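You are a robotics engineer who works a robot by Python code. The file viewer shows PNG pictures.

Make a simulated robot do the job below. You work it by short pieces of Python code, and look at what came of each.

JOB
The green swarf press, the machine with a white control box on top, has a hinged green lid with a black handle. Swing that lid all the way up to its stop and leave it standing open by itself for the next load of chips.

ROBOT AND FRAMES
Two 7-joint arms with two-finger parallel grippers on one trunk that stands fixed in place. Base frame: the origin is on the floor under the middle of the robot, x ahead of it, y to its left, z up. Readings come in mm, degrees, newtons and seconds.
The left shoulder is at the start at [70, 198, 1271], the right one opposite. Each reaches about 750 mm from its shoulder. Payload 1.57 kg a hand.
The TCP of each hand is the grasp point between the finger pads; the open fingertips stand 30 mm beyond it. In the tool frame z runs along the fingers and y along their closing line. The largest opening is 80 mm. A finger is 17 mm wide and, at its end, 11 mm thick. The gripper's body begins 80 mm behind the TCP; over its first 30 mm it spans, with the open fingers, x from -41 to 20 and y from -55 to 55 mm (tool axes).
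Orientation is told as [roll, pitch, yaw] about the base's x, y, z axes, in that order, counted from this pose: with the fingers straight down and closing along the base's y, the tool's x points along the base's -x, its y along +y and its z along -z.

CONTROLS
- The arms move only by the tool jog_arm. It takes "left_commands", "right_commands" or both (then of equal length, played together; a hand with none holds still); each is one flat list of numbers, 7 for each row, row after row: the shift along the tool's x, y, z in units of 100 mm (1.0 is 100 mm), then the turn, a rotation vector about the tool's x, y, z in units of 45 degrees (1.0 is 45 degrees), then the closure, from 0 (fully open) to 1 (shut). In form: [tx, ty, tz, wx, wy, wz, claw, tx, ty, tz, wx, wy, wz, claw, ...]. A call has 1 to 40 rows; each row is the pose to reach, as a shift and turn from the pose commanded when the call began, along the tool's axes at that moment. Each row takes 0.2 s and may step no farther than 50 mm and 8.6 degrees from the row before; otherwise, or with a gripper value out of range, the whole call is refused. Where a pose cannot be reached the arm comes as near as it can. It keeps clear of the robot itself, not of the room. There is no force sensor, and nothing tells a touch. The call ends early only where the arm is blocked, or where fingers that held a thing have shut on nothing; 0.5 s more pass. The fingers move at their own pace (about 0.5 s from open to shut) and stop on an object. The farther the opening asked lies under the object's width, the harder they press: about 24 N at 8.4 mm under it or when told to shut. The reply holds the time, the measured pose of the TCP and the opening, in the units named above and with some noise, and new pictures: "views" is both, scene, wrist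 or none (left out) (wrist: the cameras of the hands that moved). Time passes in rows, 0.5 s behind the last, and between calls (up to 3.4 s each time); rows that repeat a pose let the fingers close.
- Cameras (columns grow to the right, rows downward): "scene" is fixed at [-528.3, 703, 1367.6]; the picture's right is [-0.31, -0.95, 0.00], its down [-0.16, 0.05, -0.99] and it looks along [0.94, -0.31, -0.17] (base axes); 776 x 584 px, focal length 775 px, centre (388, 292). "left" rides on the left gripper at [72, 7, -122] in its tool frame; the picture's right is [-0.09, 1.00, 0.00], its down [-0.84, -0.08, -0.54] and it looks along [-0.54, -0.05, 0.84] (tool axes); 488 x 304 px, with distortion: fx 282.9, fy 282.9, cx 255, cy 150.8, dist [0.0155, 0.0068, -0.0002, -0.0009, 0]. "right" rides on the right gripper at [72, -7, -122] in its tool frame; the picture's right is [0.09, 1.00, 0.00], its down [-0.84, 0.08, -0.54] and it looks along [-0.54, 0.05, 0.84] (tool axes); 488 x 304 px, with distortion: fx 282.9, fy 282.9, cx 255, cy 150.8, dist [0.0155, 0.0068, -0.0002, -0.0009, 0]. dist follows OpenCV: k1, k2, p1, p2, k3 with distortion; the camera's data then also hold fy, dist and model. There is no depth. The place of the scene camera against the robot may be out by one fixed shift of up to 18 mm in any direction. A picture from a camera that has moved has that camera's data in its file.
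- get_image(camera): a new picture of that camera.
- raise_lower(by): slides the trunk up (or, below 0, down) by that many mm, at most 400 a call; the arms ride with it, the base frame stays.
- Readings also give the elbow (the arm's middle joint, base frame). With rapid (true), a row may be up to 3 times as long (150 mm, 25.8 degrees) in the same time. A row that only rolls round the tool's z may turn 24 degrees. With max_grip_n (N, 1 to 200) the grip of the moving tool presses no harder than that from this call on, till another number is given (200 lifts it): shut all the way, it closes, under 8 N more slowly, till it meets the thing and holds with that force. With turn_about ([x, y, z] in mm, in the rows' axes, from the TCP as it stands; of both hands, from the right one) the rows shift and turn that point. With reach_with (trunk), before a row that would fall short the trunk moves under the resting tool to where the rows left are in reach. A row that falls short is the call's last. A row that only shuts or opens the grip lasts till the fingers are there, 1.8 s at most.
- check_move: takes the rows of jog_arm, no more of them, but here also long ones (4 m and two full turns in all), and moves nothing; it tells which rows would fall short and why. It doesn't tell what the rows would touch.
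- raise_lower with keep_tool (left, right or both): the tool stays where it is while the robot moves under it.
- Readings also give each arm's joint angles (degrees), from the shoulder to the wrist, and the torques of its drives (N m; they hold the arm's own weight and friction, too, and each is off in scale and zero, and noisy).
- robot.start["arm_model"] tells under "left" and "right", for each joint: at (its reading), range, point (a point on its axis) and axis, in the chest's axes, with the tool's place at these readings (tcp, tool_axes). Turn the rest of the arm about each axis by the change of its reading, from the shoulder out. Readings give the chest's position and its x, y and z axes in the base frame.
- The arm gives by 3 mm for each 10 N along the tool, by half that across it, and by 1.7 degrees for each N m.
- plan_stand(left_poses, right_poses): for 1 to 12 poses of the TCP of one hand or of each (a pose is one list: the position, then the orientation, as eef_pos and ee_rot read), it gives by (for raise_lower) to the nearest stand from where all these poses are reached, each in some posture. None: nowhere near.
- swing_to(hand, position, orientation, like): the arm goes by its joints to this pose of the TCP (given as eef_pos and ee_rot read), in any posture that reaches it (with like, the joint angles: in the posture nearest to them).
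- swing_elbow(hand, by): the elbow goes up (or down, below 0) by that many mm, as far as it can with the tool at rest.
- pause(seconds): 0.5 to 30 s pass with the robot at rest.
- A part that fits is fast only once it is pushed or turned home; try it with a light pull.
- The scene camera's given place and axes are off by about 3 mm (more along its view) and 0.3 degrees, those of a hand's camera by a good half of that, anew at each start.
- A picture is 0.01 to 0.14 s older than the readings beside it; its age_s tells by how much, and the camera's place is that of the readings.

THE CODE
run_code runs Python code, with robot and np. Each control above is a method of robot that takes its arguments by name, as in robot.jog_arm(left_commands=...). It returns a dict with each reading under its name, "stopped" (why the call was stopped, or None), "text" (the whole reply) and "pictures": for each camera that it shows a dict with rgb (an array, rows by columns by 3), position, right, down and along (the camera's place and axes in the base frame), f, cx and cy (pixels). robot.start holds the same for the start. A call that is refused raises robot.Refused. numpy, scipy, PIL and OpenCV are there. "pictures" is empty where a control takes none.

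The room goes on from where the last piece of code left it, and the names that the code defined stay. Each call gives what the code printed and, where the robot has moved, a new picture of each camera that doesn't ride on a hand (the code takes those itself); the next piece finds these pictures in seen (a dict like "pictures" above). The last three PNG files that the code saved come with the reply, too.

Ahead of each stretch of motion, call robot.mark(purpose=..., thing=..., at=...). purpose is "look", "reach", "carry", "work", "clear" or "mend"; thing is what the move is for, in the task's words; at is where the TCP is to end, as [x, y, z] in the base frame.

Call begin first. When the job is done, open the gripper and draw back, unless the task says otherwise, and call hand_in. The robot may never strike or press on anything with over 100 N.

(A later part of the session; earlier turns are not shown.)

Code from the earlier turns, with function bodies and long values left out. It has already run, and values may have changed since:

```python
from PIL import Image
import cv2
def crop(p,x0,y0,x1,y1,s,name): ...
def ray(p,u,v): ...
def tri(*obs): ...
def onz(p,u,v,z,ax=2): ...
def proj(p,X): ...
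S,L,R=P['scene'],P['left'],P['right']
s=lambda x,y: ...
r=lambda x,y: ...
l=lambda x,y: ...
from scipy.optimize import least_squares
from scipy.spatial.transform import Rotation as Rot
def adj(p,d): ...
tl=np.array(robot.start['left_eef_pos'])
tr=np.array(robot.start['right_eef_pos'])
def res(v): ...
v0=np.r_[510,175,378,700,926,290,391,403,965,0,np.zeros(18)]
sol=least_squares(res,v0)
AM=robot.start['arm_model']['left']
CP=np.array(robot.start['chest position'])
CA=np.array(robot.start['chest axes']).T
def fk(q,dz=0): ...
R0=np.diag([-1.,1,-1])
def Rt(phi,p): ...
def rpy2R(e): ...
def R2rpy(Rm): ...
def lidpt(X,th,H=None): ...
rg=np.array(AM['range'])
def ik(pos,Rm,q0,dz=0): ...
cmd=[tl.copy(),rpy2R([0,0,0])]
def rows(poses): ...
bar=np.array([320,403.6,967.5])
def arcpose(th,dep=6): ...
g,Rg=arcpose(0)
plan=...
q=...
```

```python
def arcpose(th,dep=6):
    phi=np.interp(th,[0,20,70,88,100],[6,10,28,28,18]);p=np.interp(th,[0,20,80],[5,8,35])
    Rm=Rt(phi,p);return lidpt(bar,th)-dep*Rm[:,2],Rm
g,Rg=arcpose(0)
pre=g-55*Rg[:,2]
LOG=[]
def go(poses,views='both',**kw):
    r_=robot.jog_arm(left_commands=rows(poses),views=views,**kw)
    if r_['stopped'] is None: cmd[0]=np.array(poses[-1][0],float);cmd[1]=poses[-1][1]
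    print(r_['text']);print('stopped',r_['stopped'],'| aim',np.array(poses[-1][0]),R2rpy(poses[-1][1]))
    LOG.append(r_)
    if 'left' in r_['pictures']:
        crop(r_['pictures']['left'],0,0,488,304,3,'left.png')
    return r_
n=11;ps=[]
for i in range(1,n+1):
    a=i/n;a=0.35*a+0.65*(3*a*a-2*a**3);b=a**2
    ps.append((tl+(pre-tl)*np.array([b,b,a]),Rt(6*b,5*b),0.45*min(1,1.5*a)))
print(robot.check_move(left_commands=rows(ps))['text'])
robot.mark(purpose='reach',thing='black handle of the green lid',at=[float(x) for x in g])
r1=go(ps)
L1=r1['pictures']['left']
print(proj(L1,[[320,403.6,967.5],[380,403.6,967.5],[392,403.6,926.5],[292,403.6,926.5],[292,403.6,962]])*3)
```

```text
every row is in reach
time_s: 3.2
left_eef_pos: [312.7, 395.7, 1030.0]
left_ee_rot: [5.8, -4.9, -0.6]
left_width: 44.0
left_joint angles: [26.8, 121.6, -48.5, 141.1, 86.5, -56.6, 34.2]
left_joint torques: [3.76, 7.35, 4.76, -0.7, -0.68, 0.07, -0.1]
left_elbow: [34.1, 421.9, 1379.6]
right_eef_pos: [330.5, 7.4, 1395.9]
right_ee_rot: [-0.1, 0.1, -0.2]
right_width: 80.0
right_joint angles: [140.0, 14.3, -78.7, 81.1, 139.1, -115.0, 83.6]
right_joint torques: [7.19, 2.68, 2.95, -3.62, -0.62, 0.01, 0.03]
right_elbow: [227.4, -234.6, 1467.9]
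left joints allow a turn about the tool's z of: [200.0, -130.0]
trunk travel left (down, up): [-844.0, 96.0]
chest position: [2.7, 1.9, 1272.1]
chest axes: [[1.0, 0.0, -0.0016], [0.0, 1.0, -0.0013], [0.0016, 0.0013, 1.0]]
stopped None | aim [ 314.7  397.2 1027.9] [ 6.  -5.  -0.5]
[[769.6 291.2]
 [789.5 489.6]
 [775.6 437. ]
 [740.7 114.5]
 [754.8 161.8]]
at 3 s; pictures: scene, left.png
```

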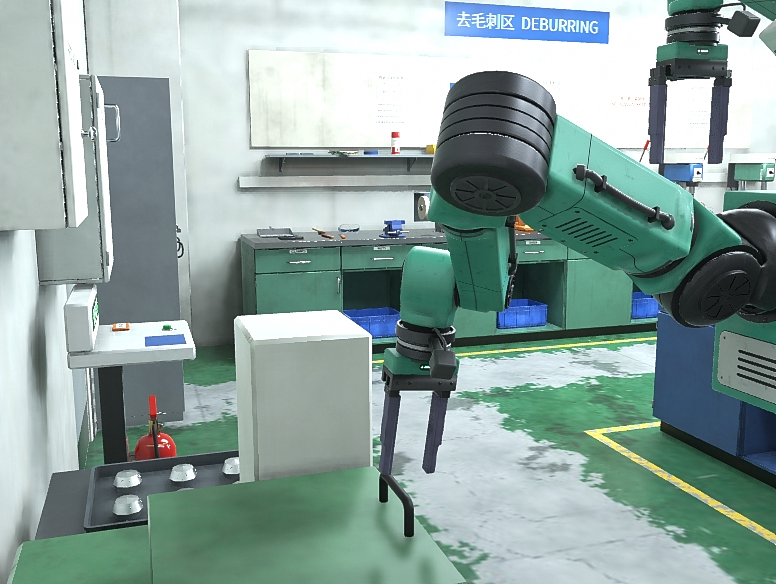

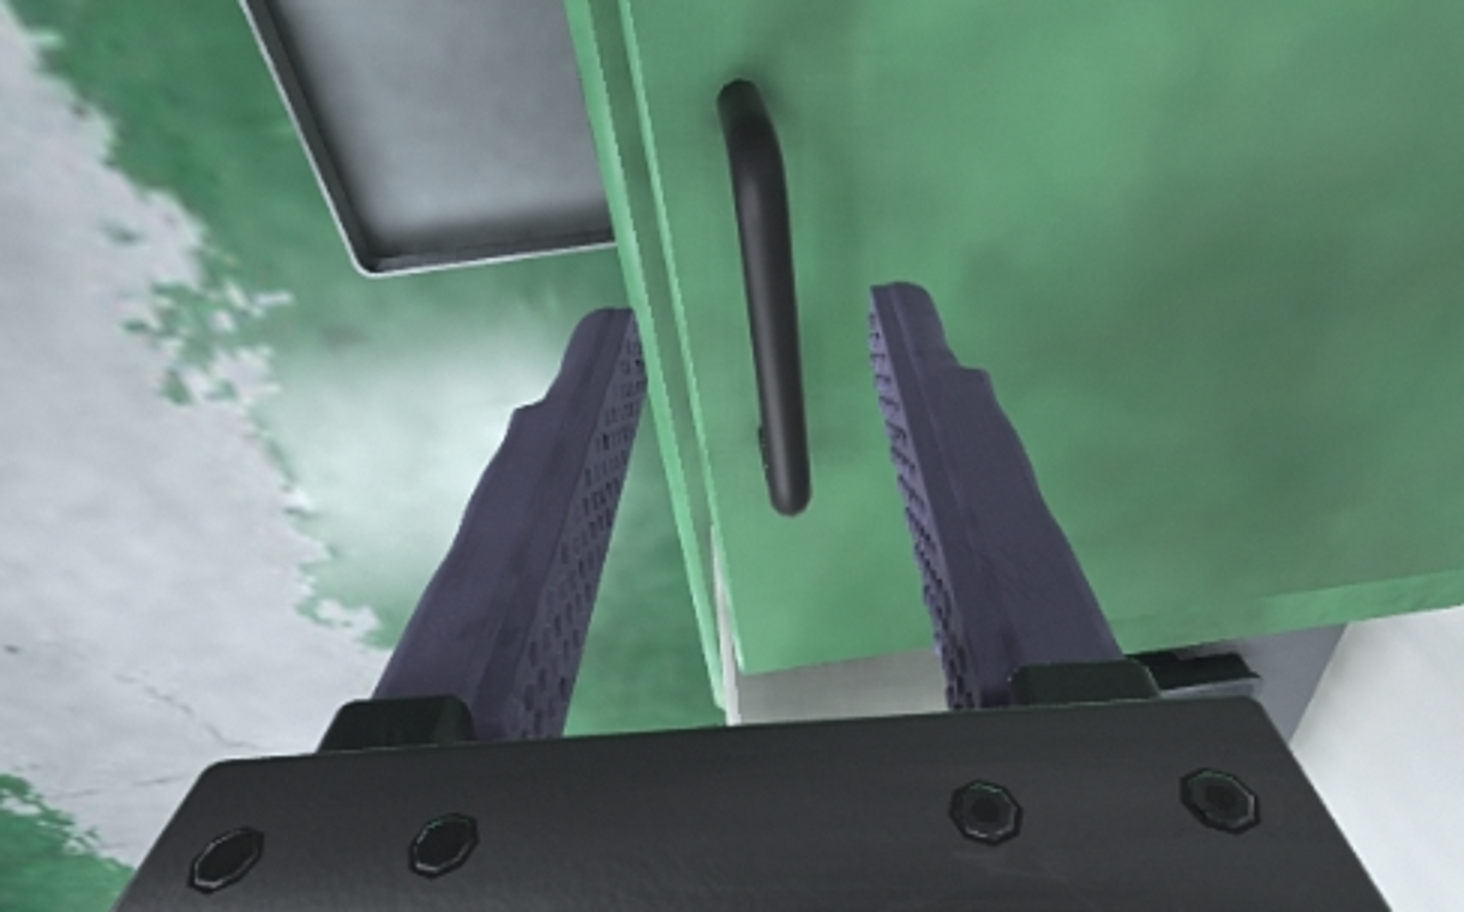

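```python
def res2(v):
    x1,x0,y0,y1,z,hx0,hx1,hy,hz,yaw=v[:10]
    Lc=adj(L1,v[16:22]+np.r_[v[28:31],0,0,0])
    Rz=Rot.from_euler('z',yaw,degrees=True).as_matrix();c=np.array([340,403,0])
    W=lambda *X:Rz@(np.array(X)-c)+c
    e=list(res(v[:28]))
    e.extend((proj(Lc,W(hx0,hy,z))[0]-np.array([737,101])/3)/.7)
    e.extend((proj(Lc,W(x1,y0,z))[0]-np.array([743,674])/3)/.7)
    pts=proj(Lc,np.linspace(W(hx0,hy,hz),W(hx1,hy,hz),30))
    for u in[np.array([764,250])/3,np.array([787,470])/3]:
        i=min(np.argmin(np.linalg.norm(pts-u,axis=1)),28);d=pts[i+1]-pts[i];d/=np.linalg.norm(d);w=u-pts[i];e.append((d[0]*w[1]-d[1]*w[0])/.5)
    e.extend(v[28:31]/1.5)
    return np.array(e)
sol2=least_squares(res2,np.r_[sol.x,0,0,0]);print(sol2.x);print(sol2.fun[-9:])
cmd[0]=np.array(r1['left_eef_pos'])
plan=[(g,Rg,.4)]+[(*arcpose(t,np.interp(t,[0,80],[6,12])),1) for t in list(range(5,91,5))+[92,94,95,96,97]]
print(robot.check_move(left_commands=rows(plan))['text'])
```

```text
[509.1 174.7 380.4 699.8 926.6 290.8 391.5 404.1 967.6   0.1   2.6  -6.4  -0.   -0.   -0.1   0.1   0.9   1.    0.2   0.2   0.   -0.   -0.    0.4  -0.2   0.    0.    0.
   1.   -1.    0.3]
[ 0.2  0.2 -0.6  0.   0.1 -0.1  0.7 -0.7  0.2]
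every row is in reach
at 3 s; pictures: scene
```

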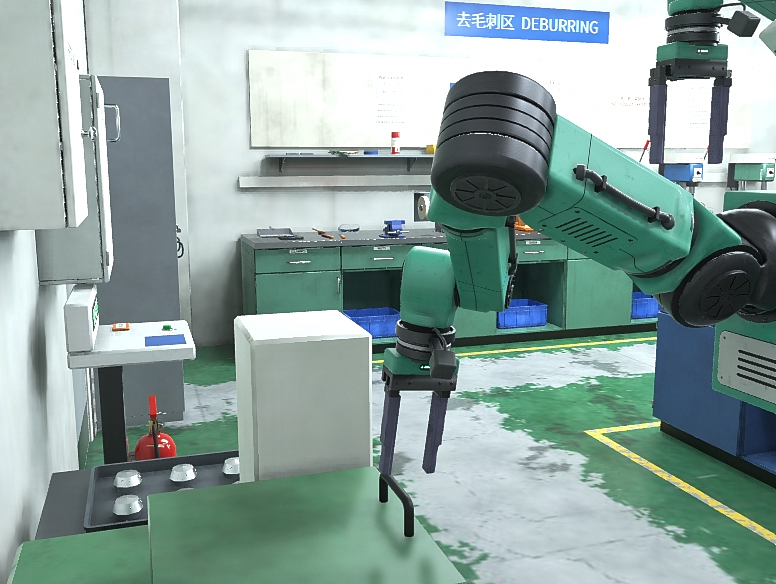

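```python
bar=np.array([320,404.3,967.5]);H=np.array([0,699.8,922.5]);dS=sol2.x[10:16];dL=sol2.x[16:22]
g,Rg=arcpose(0,4)
p0=cmd[0].copy()
ps=[(p0+(g-p0)*a,Rg,c) for a,c in[(.45,.5),(.85,.58),(1,.65),(1,1)]]
robot.mark(purpose='reach',thing='black handle of the green lid',at=[float(x) for x in g])
r2=go(ps)
```

```text
time_s: 4.9
left_eef_pos: [317.8, 403.5, 970.2]
left_ee_rot: [5.7, -5.0, -0.5]
left_width: 11.9
left_joint angles: [19.3, 112.8, -53.4, 135.2, 73.0, -51.6, 39.2]
left_joint torques: [4.86, 7.18, 5.87, 0.3, -0.69, 0.36, -0.18]
left_elbow: [59.0, 436.4, 1346.7]
right_eef_pos: [331.1, 9.0, 1395.3]
right_ee_rot: [-0.1, 0.1, -0.2]
right_width: 80.0
right_joint angles: [140.0, 14.4, -78.7, 81.1, 139.2, -115.1, 83.6]
right_joint torques: [7.28, 3.52, 3.08, -3.36, -0.61, -0.02, 0.02]
right_elbow: [225.5, -235.3, 1466.0]
left joints allow a turn about the tool's z of: [220.0, -130.0]
trunk travel left (down, up): [-844.0, 96.0]
chest position: [2.1, 2.8, 1271.7]
chest axes: [[1.0, 0.0001, -0.0017], [-0.0001, 1.0, -0.002], [0.0017, 0.002, 1.0]]
stopped None | aim [319.7 403.9 971.5] [ 6.  -5.  -0.5]
at 5 s; pictures: scene, left.png
```

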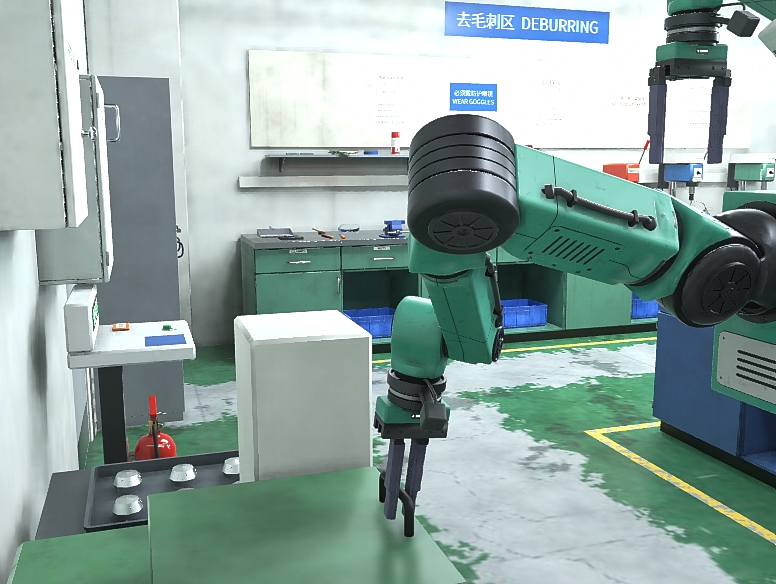

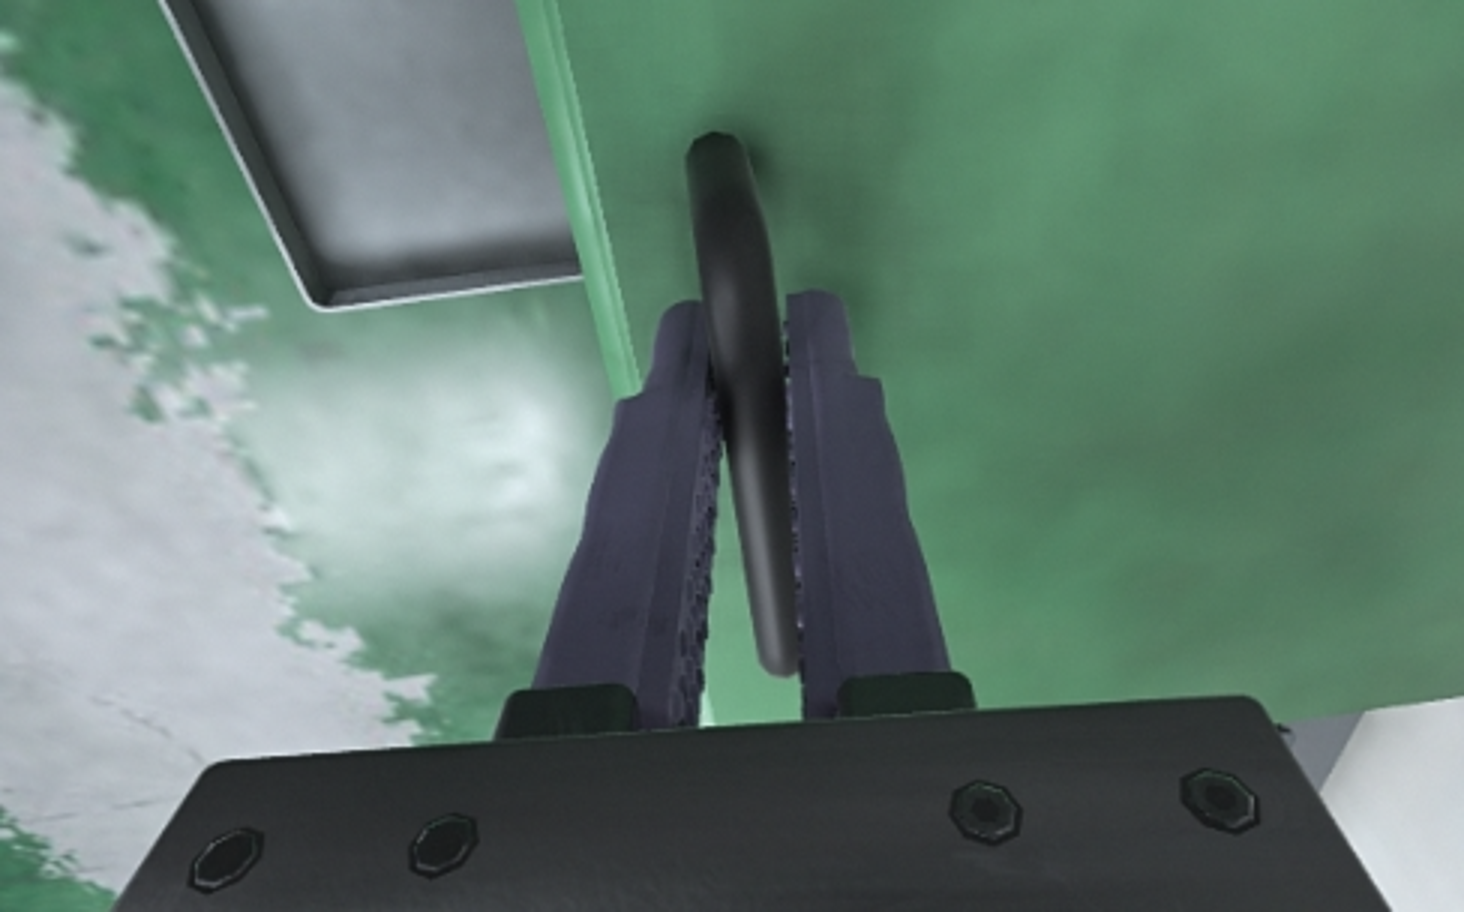

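```python
dep=lambda t:np.interp(t,[0,80],[4,10])
ps=[(*arcpose(t,dep(t)),1) for t in [1.5,4,7.5,11.5,15.5,19.5,23.5,27.5,31.5,35]]
robot.mark(purpose='work',thing='green lid of the swarf press',at=[float(x) for x in ps[-1][0]])
r3=go(ps)
def overlay(p,th,name,box,s_,H_=None):
    im=np.array(Image.fromarray(p['rgb']).crop(box).resize(((box[2]-box[0])*s_,(box[3]-box[1])*s_),Image.BICUBIC))
    pts=[[174.7,380.4,926.6],[509.1,380.4,926.6],[509.1,699.8,926.6],[174.7,699.8,926.6],[290.8,404.1,926.6],[391.5,404.1,926.6],[305,404.1,967.6],[378,404.1,967.6]]
    uv=proj(p,[lidpt(X,th,H_) for X in pts]);print(uv.round(1).tolist())
    for u in uv: cv2.circle(im,(int((u[0]-box[0])*s_),int((u[1]-box[1])*s_)),4,(255,0,0),1) if abs(u).max()<3000 else None
    Image.fromarray(im).save(name)
overlay(adj(r3['pictures']['scene'],dS),35,'a.png',(100,260,480,584),4)
```

```text
time_s: 7.3
left_eef_pos: [318.2, 479.9, 1133.5]
left_ee_rot: [15.6, -14.0, -3.9]
left_width: 11.8
left_joint angles: [42.2, 134.3, -49.0, 136.0, 94.8, -59.0, 15.7]
left_joint torques: [2.91, 8.06, 5.97, -4.78, -2.29, -0.11, -0.24]
left_elbow: [-25.7, 392.0, 1400.8]
right_eef_pos: [329.5, 7.4, 1395.2]
right_ee_rot: [-0.1, 0.1, -0.1]
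right_width: 80.0
right_joint angles: [140.1, 14.0, -78.6, 80.6, 139.1, -115.3, 83.5]
right_joint torques: [6.59, 3.31, 2.62, -3.28, -0.72, 0.09, 0.05]
right_elbow: [225.5, -233.7, 1461.5]
left joints allow a turn about the tool's z of: [180.0, -160.0]
trunk travel left (down, up): [-844.0, 96.0]
chest position: [2.7, 1.1, 1270.7]
chest axes: [[1.0, -0.0001, -0.0015], [0.0001, 1.0, -0.0004], [0.0015, 0.0004, 1.0]]
stopped None | aim [ 318.3  481.9 1135. ] [ 15.9 -14.2  -4. ]
[[414.4, 423.4], [333.2, 348.4], [145.6, 495.6], [151.5, 639.1], [363.5, 404.4], [341.1, 381.1], [340.0, 374.4], [325.1, 359.2]]
at 7 s; pictures: scene, left.png, a.png
```

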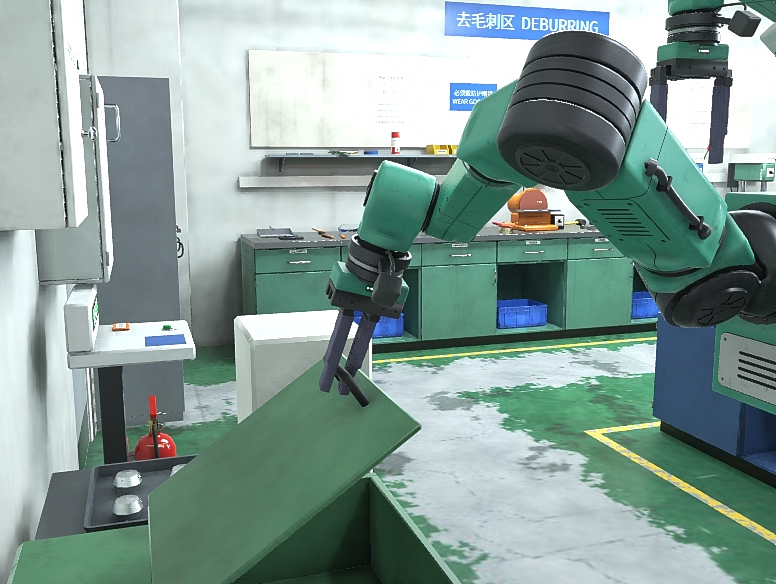

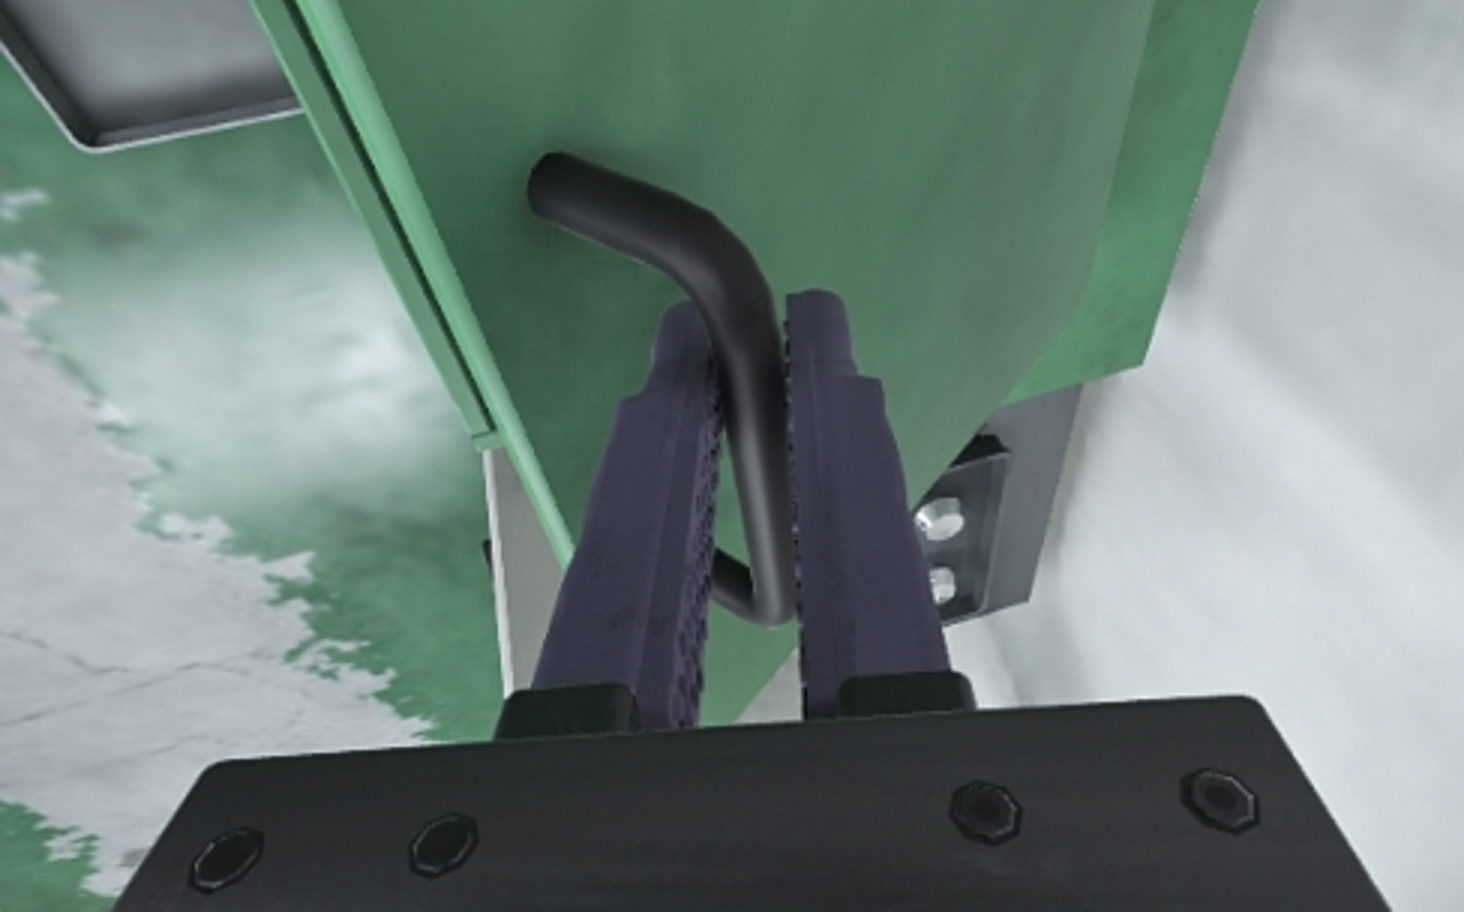

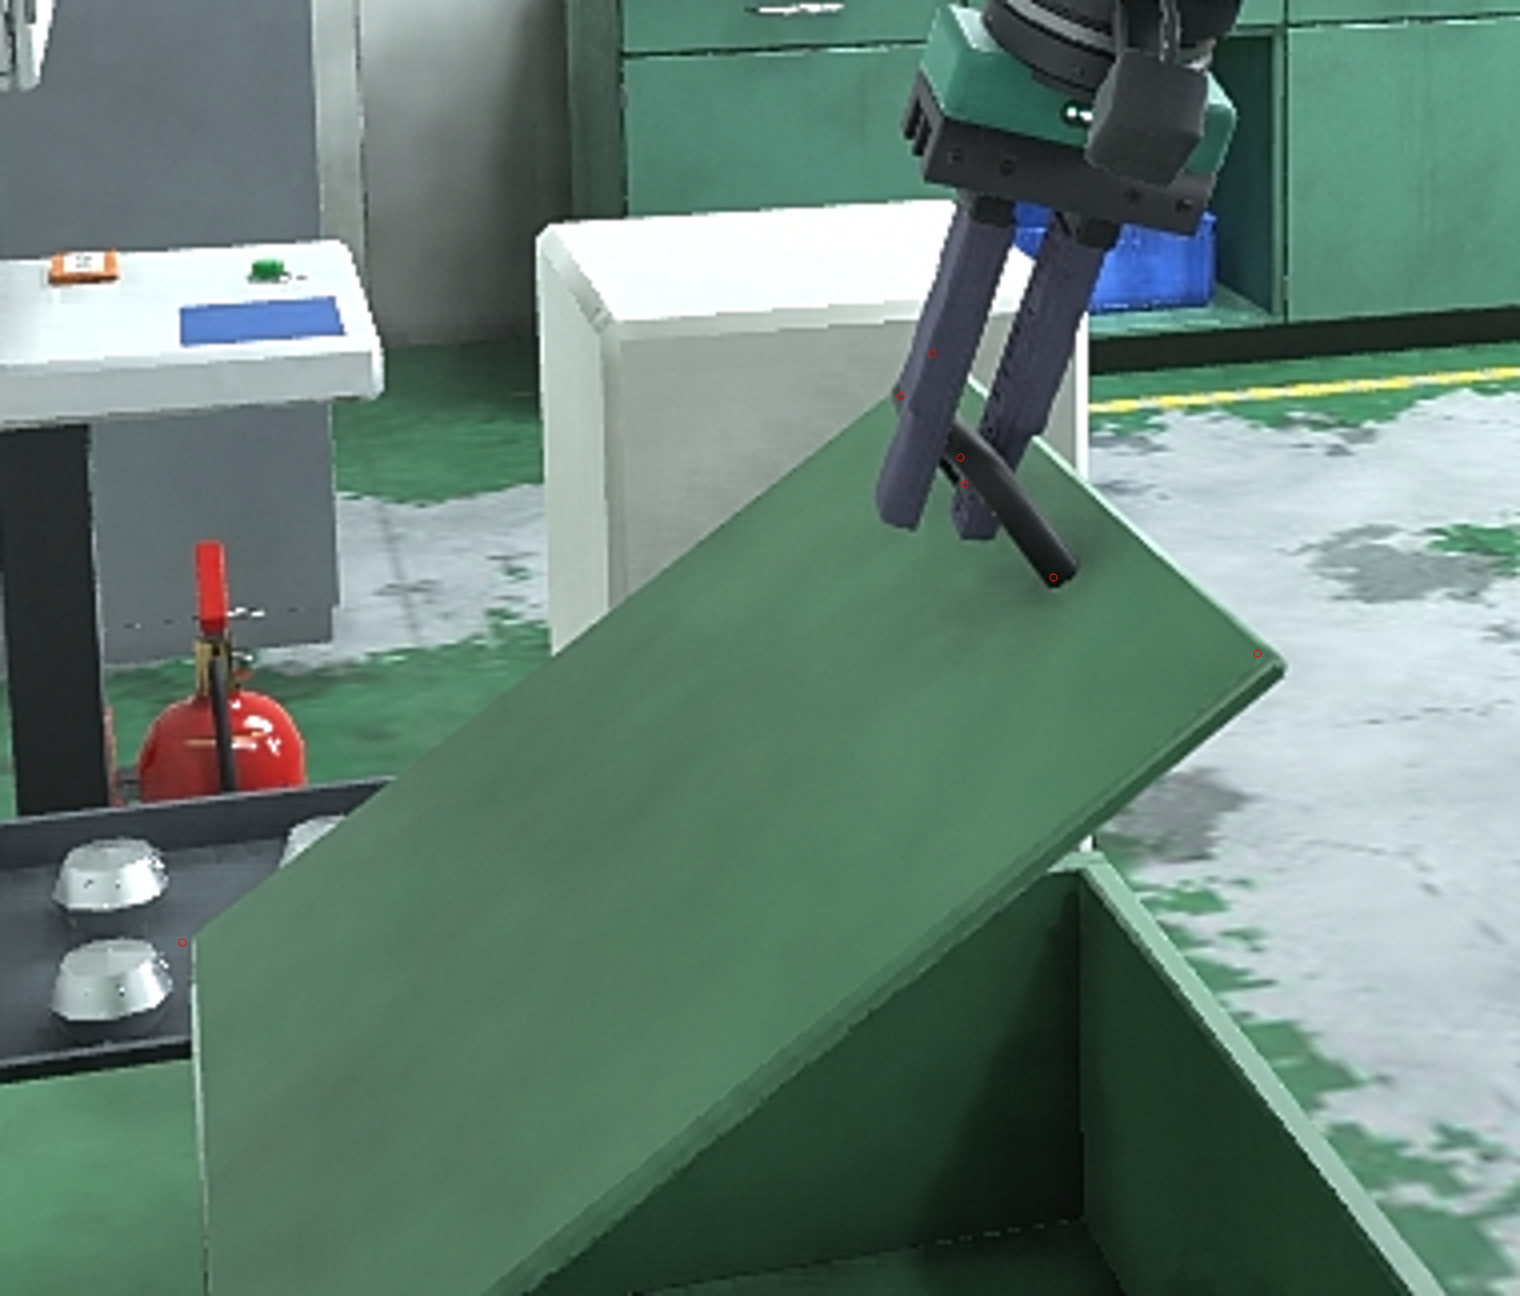

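```python
S3=adj(r3['pictures']['scene'],dS);L3=adj(r3['pictures']['left'],dL);S0=adj(S,dS)
fb=onz(S0,147.5,495.5,509.1,0);nc=onz(S0,466.3,581.4,174.7,0);nf=onz(S0,409,535.3,290.8,0);print(fb,nc,nf)
A3=[onz(S3,147.8,494.8,509.1,0),onz(S3,418.3,423.8,174.7,0),onz(S3,365,403,290.8,0),onz(L3,556/3,185/3,290.8,0)];print(A3)
def f(v):
    H_=np.array([0,v[0],v[1]])
    return np.concatenate([(lidpt(X,v[2],H_)-Y)[1:] for X,Y in zip([fb,nc,nf],A3)])
so=least_squares(f,[700,925,34]);print(so.x,so.fun)
Hn=np.r_[0,so.x[:2]];b_=lidpt([320,404.1,967.6],so.x[2],Hn);Rm=rpy2R(r3['left_ee_rot']);print('bar in tool',Rm.T@(b_-r3['left_eef_pos']))
def force(ra):
    q=np.array(ra['left_joint angles']);J=np.array([(fk(q+np.eye(7)[i]*0.01)[0]-fk(q)[0])/np.radians(0.01)/1000 for i in range(7)]);return J
print((force(r3)*1000).round())
print('wall',tri((L3,1082/3,384/3),(adj(L,dL),200+1135/5,718/5)),tri((L3,1030/3,601/3),(S3,51.5,473)))
```

```text
[509.1 699.7 925.7] [174.7 380.6 926.9] [290.8 404.1 927.2]
[array([509.1, 699.3, 926.7]), array([ 174.7,  436.3, 1108.3]), array([ 290.8,  458. , 1097.1]), array([ 290.8,  457.7, 1095.1])]
[701.3 926.9  34.6] [-0.   0.1  1.1  0.9 -1.1 -1. ]
bar in tool [-0.7 -1.1  4.4]
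[[ 135.   -0.  246.]
 [-189.  266.  208.]
 [ 242.  -64.  308.]
 [ -47. -355. -177.]
 [ -63. -142. -108.]
 [ 196.  -68.   34.]
 [   0.    0.    0.]]
wall (array([750.1, 846.4, 771.5]), [6.2, 6.2]) (array([1235.5,  900.2,  697.5]), [2.0, 2.0])
at 7 s; pictures: none, as the robot has not moved
```

```python
H=np.array([0,701.0,926.8]);bar=np.array([319.5,404.1,967.6])
cmd[0]=0.5*(cmd[0]+np.array(r3['left_eef_pos']))
dep=lambda t:np.interp(t,[35,80],[4.5,10])
ps=[(*arcpose(t,dep(t)),1) for t in [37,41,45.5,50,54.5,59,63.5,68,72.5,77,80]]
print(robot.check_move(left_commands=rows(ps))['text'])
robot.mark(purpose='work',thing='green lid of the swarf press',at=[float(x) for x in ps[-1][0]])
r4=go(ps)
overlay(adj(r4['pictures']['scene'],dS),80,'a.png',(0,130,380,584),3)
```

```text
every row is in reach
time_s: 9.9
left_eef_pos: [316.3, 686.3, 1232.8]
left_ee_rot: [32.6, -30.5, -18.0]
left_width: 11.8
left_joint angles: [58.9, 126.5, -58.0, 96.8, 100.1, -50.8, -30.2]
left_joint torques: [1.94, 9.85, 7.59, -3.11, -1.93, 0.65, -0.3]
left_elbow: [-31.0, 411.7, 1351.0]
right_eef_pos: [332.4, 7.6, 1394.1]
right_ee_rot: [-0.1, 0.2, -0.2]
right_width: 80.0
right_joint angles: [140.1, 14.4, -78.6, 81.1, 139.2, -115.1, 83.6]
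right_joint torques: [7.3, 3.51, 2.96, -3.5, -0.64, -0.01, 0.02]
right_elbow: [223.1, -233.5, 1466.4]
left joints allow a turn about the tool's z of: [140.0, -230.0]
trunk travel left (down, up): [-844.0, 96.0]
chest position: [4.0, 2.4, 1271.0]
chest axes: [[1.0, -0.0002, -0.0028], [0.0002, 1.0, -0.0014], [0.0028, 0.0014, 1.0]]
stopped None | aim [ 313.8  685.8 1233.5] [ 33.  -30.4 -18.2]
[[200.1, 304.2], [178.9, 260.0], [146.8, 494.0], [153.2, 636.7], [187.7, 307.3], [181.9, 292.1], [146.5, 300.4], [145.3, 289.6]]
at 10 s; pictures: scene, left.png, a.png
```

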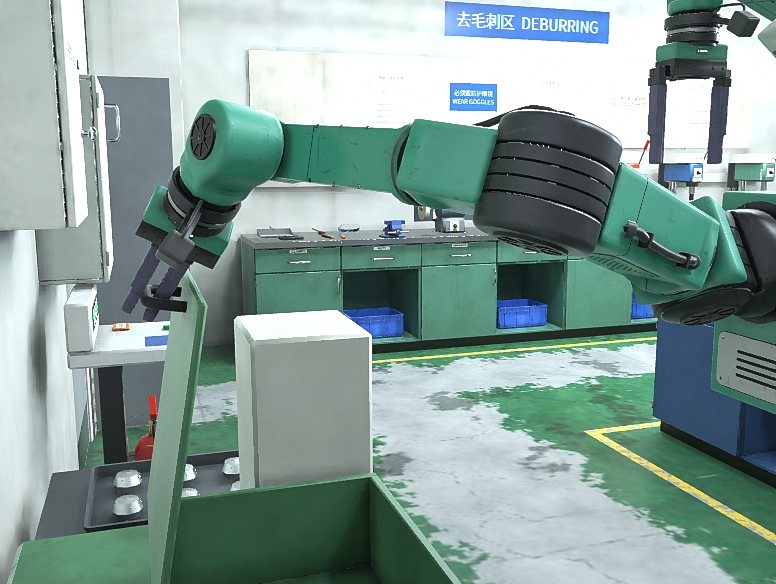

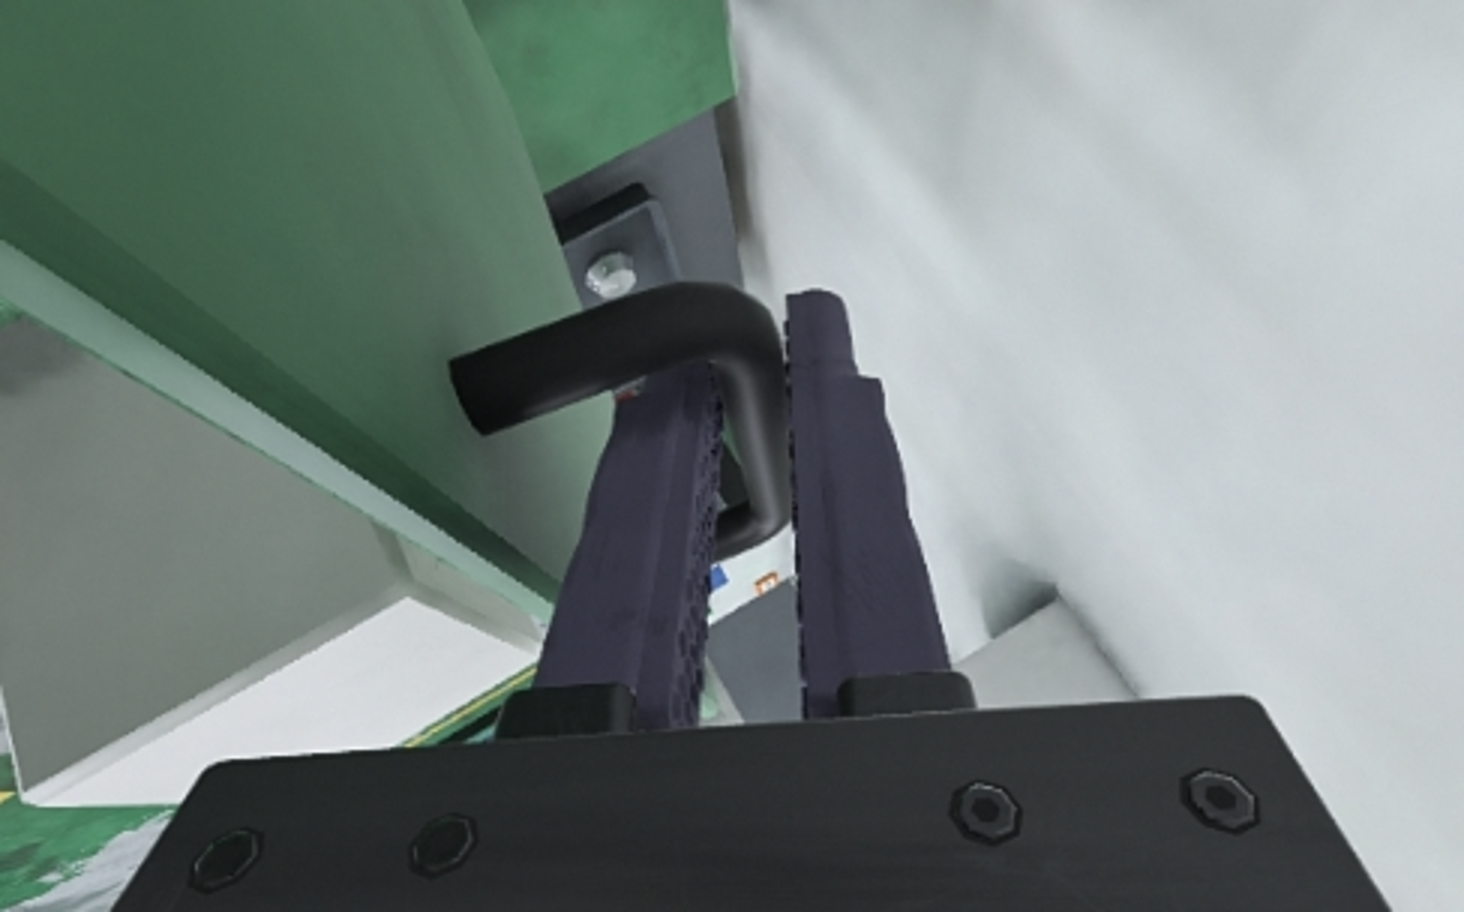

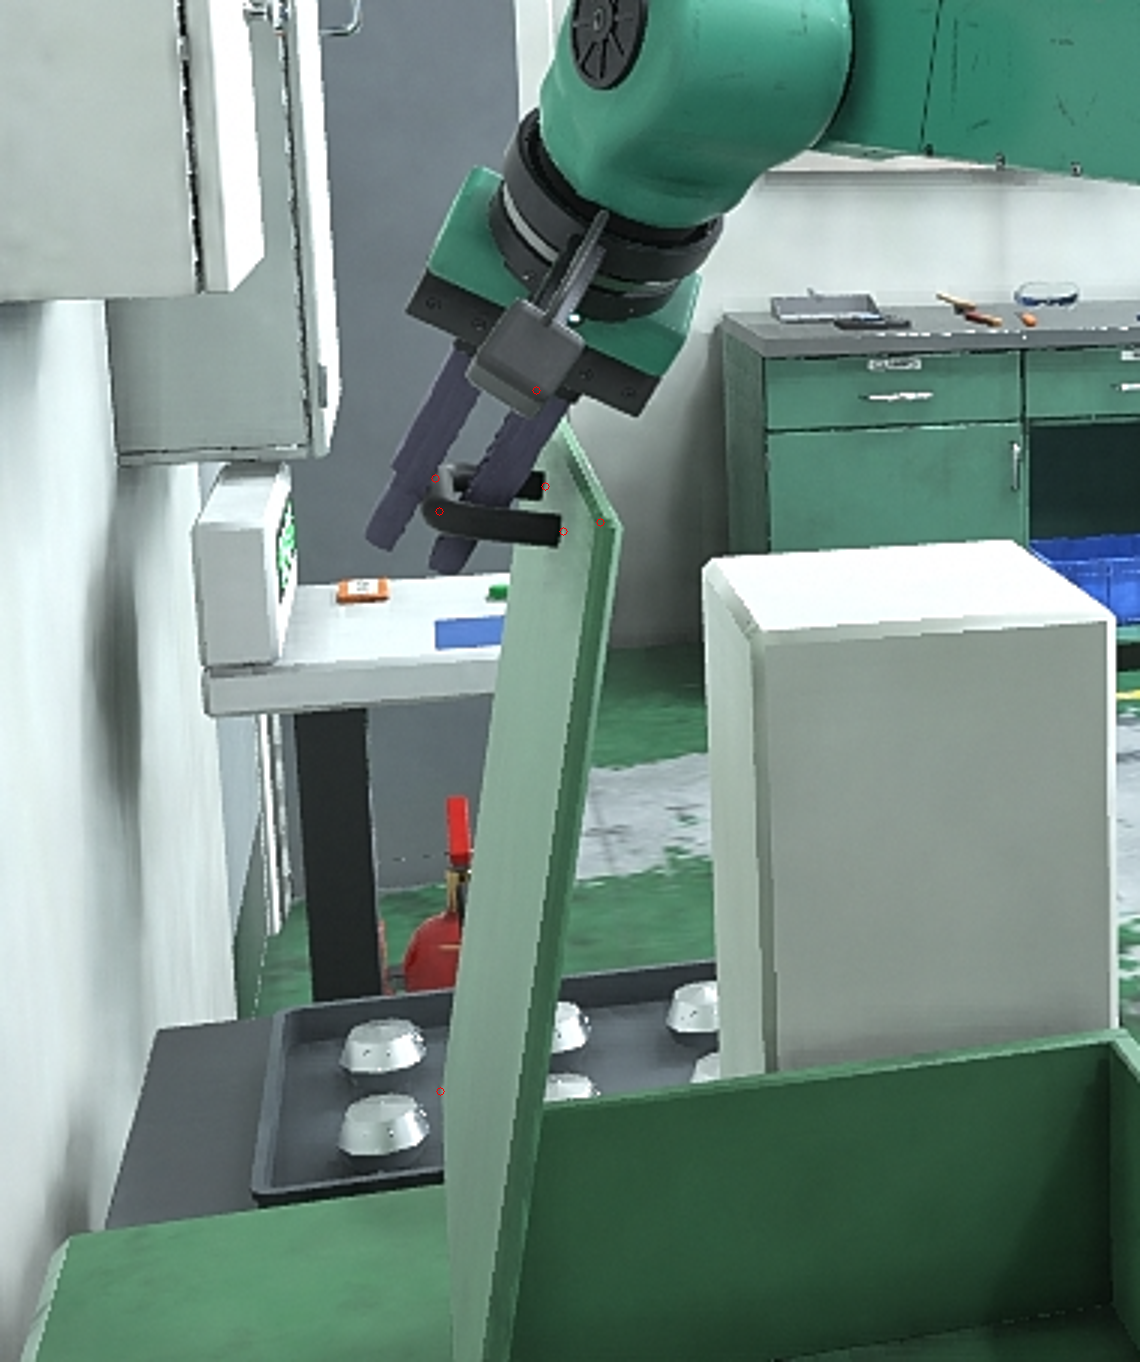

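```python
S4=adj(r4['pictures']['scene'],dS);L4=adj(r4['pictures']['left'],dL)
for y in(905,920,940):print('cab',onz(L4,1058/3,597/3,y,1))
def intool(ra,p,u,v,xt):
    o,d=ray(p,u,v);Rm=rpy2R(ra['left_ee_rot']);o=Rm.T@(o-ra['left_eef_pos']);d=Rm.T@d;return (o+d*(xt-o[0])/d[0]).round(1)
for uv in[(617,402),(610,440),(590,490),(582,545),(538,686),(882,380),(886,415),(903,470),(910,520),(950,670),(845,305),(858,372),(790,295),(800,700)]:
    print(uv,[intool(r4,L4,uv[0]/3,uv[1]/3,xt) for xt in(0,5,8.5)])
Rm=rpy2R(r4['left_ee_rot'])
print('foot',onz(L4,468/3,397/3,290.8,0),onz(S4,560/3,130+531/3,290.8,0),lidpt([290.8,404.1,926.6],80))
print('corner',onz(S4,603/3,130+522/3,174.7,0),onz(S4,622/3,130+527/3,174.7,0),lidpt([174.7,380.4,926.6],80))
for X in[[319.5,404.1,967.6],[280,380.4,926.6],[295,380.4,926.6],[310,380.4,926.6]]: print(X,Rm.T@(lidpt(X,80.1)-r4['left_eef_pos']))
crop(S4,110,220,230,340,9,'a.png')
```

```text
cab [ 902.8  905.  1250.9]
cab [ 947.7  920.  1248.7]
cab [1007.5  940.  1245.6]
(617, 402) [array([  0. , -26.2,  12.4]), array([  5. , -23.9,   3.2]), array([  8.5, -22.2,  -3.3])]
(610, 440) [array([  0. , -25.5,  -0.5]), array([  5. , -23.2,  -8.9]), array([  8.5, -21.6, -14.7])]
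(590, 490) [array([  0. , -26.3, -14.8]), array([  5. , -24. , -22.1]), array([  8.5, -22.4, -27.2])]
(582, 545) [array([  0. , -25.1, -28.1]), array([  5. , -22.9, -34.5]), array([  8.5, -21.3, -39. ])]
(538, 686) [array([  0. , -25.5, -53.4]), array([  5. , -23.3, -58. ]), array([  8.5, -21.7, -61.3])]
(882, 380) [array([ 0. , 21.2, 12.1]), array([ 5. , 20.2,  2.9]), array([ 8.5, 19.5, -3.5])]
(886, 415) [array([ 0. , 20.4,  0. ]), array([ 5. , 19.5, -8.3]), array([  8.5,  18.9, -14.2])]
(903, 470) [array([  0. ,  21. , -16.2]), array([  5. ,  20. , -23.4]), array([  8.5,  19.4, -28.5])]
(910, 520) [array([  0. ,  20.3, -28.3]), array([  5. ,  19.4, -34.7]), array([  8.5,  18.7, -39.2])]
(950, 670) [array([  0. ,  20.7, -55.3]), array([  5. ,  19.8, -59.8]), array([  8.5,  19.2, -62.9])]
(845, 305) [array([ 0. , 17.4, 46.3]), array([ 5. , 16.7, 34.7]), array([ 8.5, 16.2, 26.6])]
(858, 372) [array([-0. , 17.3, 15.9]), array([ 5. , 16.6,  6.4]), array([ 8.5, 16.1, -0.2])]
(790, 295) [array([ 0. ,  6. , 54.4]), array([ 5. ,  6.1, 42.3]), array([ 8.5,  6.2, 33.8])]
(800, 700) [array([  0. ,   4.2, -58. ]), array([  5. ,   4.4, -62.3]), array([  8.5,   4.6, -65.4])]
foot [ 290.8  650.2 1217.7] [ 290.8  650.2 1219.6] [ 290.8  649.2 1219.2]
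corner [ 174.7  644.3 1242.7] [ 174.7  638.8 1240.8] [ 174.7  645.1 1242.5]
[319.5, 404.1, 967.6] [1.7 0.4 8. ]
[280, 380.4, 926.6] [ 14.  -31.4 -43.4]
[295, 380.4, 926.6] [  1.7 -31.4 -34.8]
[310, 380.4, 926.6] [-10.6 -31.4 -26.2]
at 10 s; pictures: a.png
```

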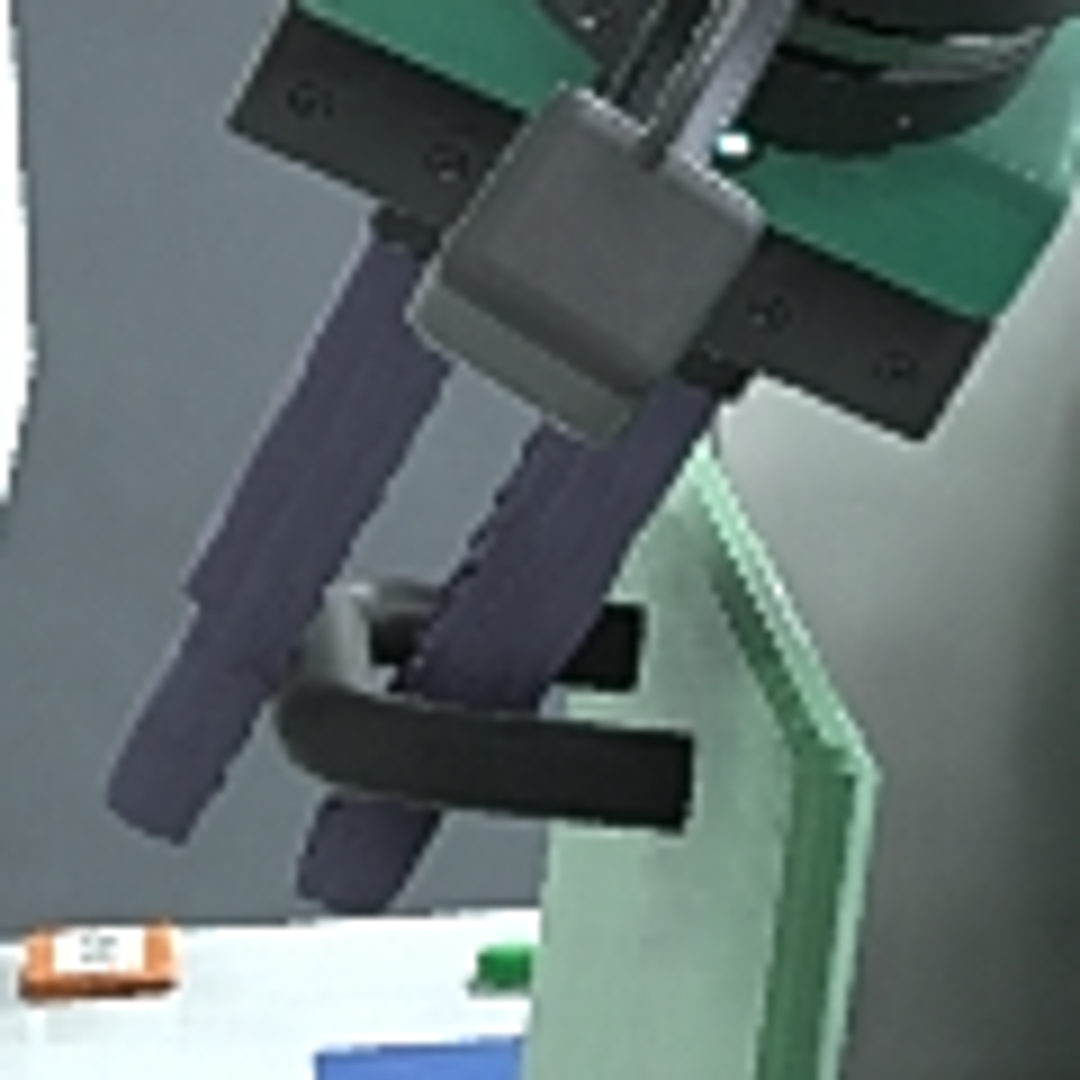

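```python
def arcpose(th,dep=9):
    phi=np.interp(th,[80,88,100],[28,28,17])
    Rm=Rt(phi,35);return lidpt(bar,th)-dep*Rm[:,2],Rm
bar=np.array([321.5,404.1,967.6])
cmd[0]=np.array(r4['left_eef_pos'])
ps=[(*arcpose(t,np.interp(t,[80,95],[8.5,11])),1) for t in [82,85,87.5,89.5,91,92]]
robot.mark(purpose='work',thing='green lid of the swarf press',at=[float(x) for x in ps[-1][0]])
r5=go(ps)
overlay(adj(r5['pictures']['scene'],dS),92,'a.png',(0,180,260,400),5)
```

```text
time_s: 11.4
left_eef_pos: [316.2, 747.6, 1229.5]
left_ee_rot: [28.5, -31.8, -16.1]
left_width: 11.8
left_joint angles: [57.1, 110.7, -48.5, 68.1, 102.6, -62.1, -46.4]
left_joint torques: [3.28, 12.58, 7.02, -1.9, -2.0, 1.05, -0.39]
left_elbow: [22.3, 438.0, 1325.2]
right_eef_pos: [332.8, 7.6, 1394.1]
right_ee_rot: [-0.1, 0.2, -0.2]
right_width: 80.0
right_joint angles: [140.1, 14.5, -78.6, 81.2, 139.3, -115.1, 83.7]
right_joint torques: [7.03, 3.1, 2.96, -3.61, -0.64, 0.01, 0.02]
right_elbow: [223.1, -233.5, 1466.4]
left joints allow a turn about the tool's z of: [120.0, -240.0]
trunk travel left (down, up): [-844.0, 96.0]
chest position: [3.9, 2.9, 1272.2]
chest axes: [[1.0, -0.0001, -0.0035], [0.0, 1.0, -0.0017], [0.0035, 0.0017, 1.0]]
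stopped None | aim [ 315.5  748.6 1229.9] [ 28.9 -31.5 -16.1]
[[120.9, 303.2], [124.4, 258.4], [146.6, 493.9], [152.9, 636.7], [124.6, 306.6], [125.4, 291.1], [82.2, 307.9], [86.2, 296.2]]
at 11 s; pictures: scene, left.png, a.png
```

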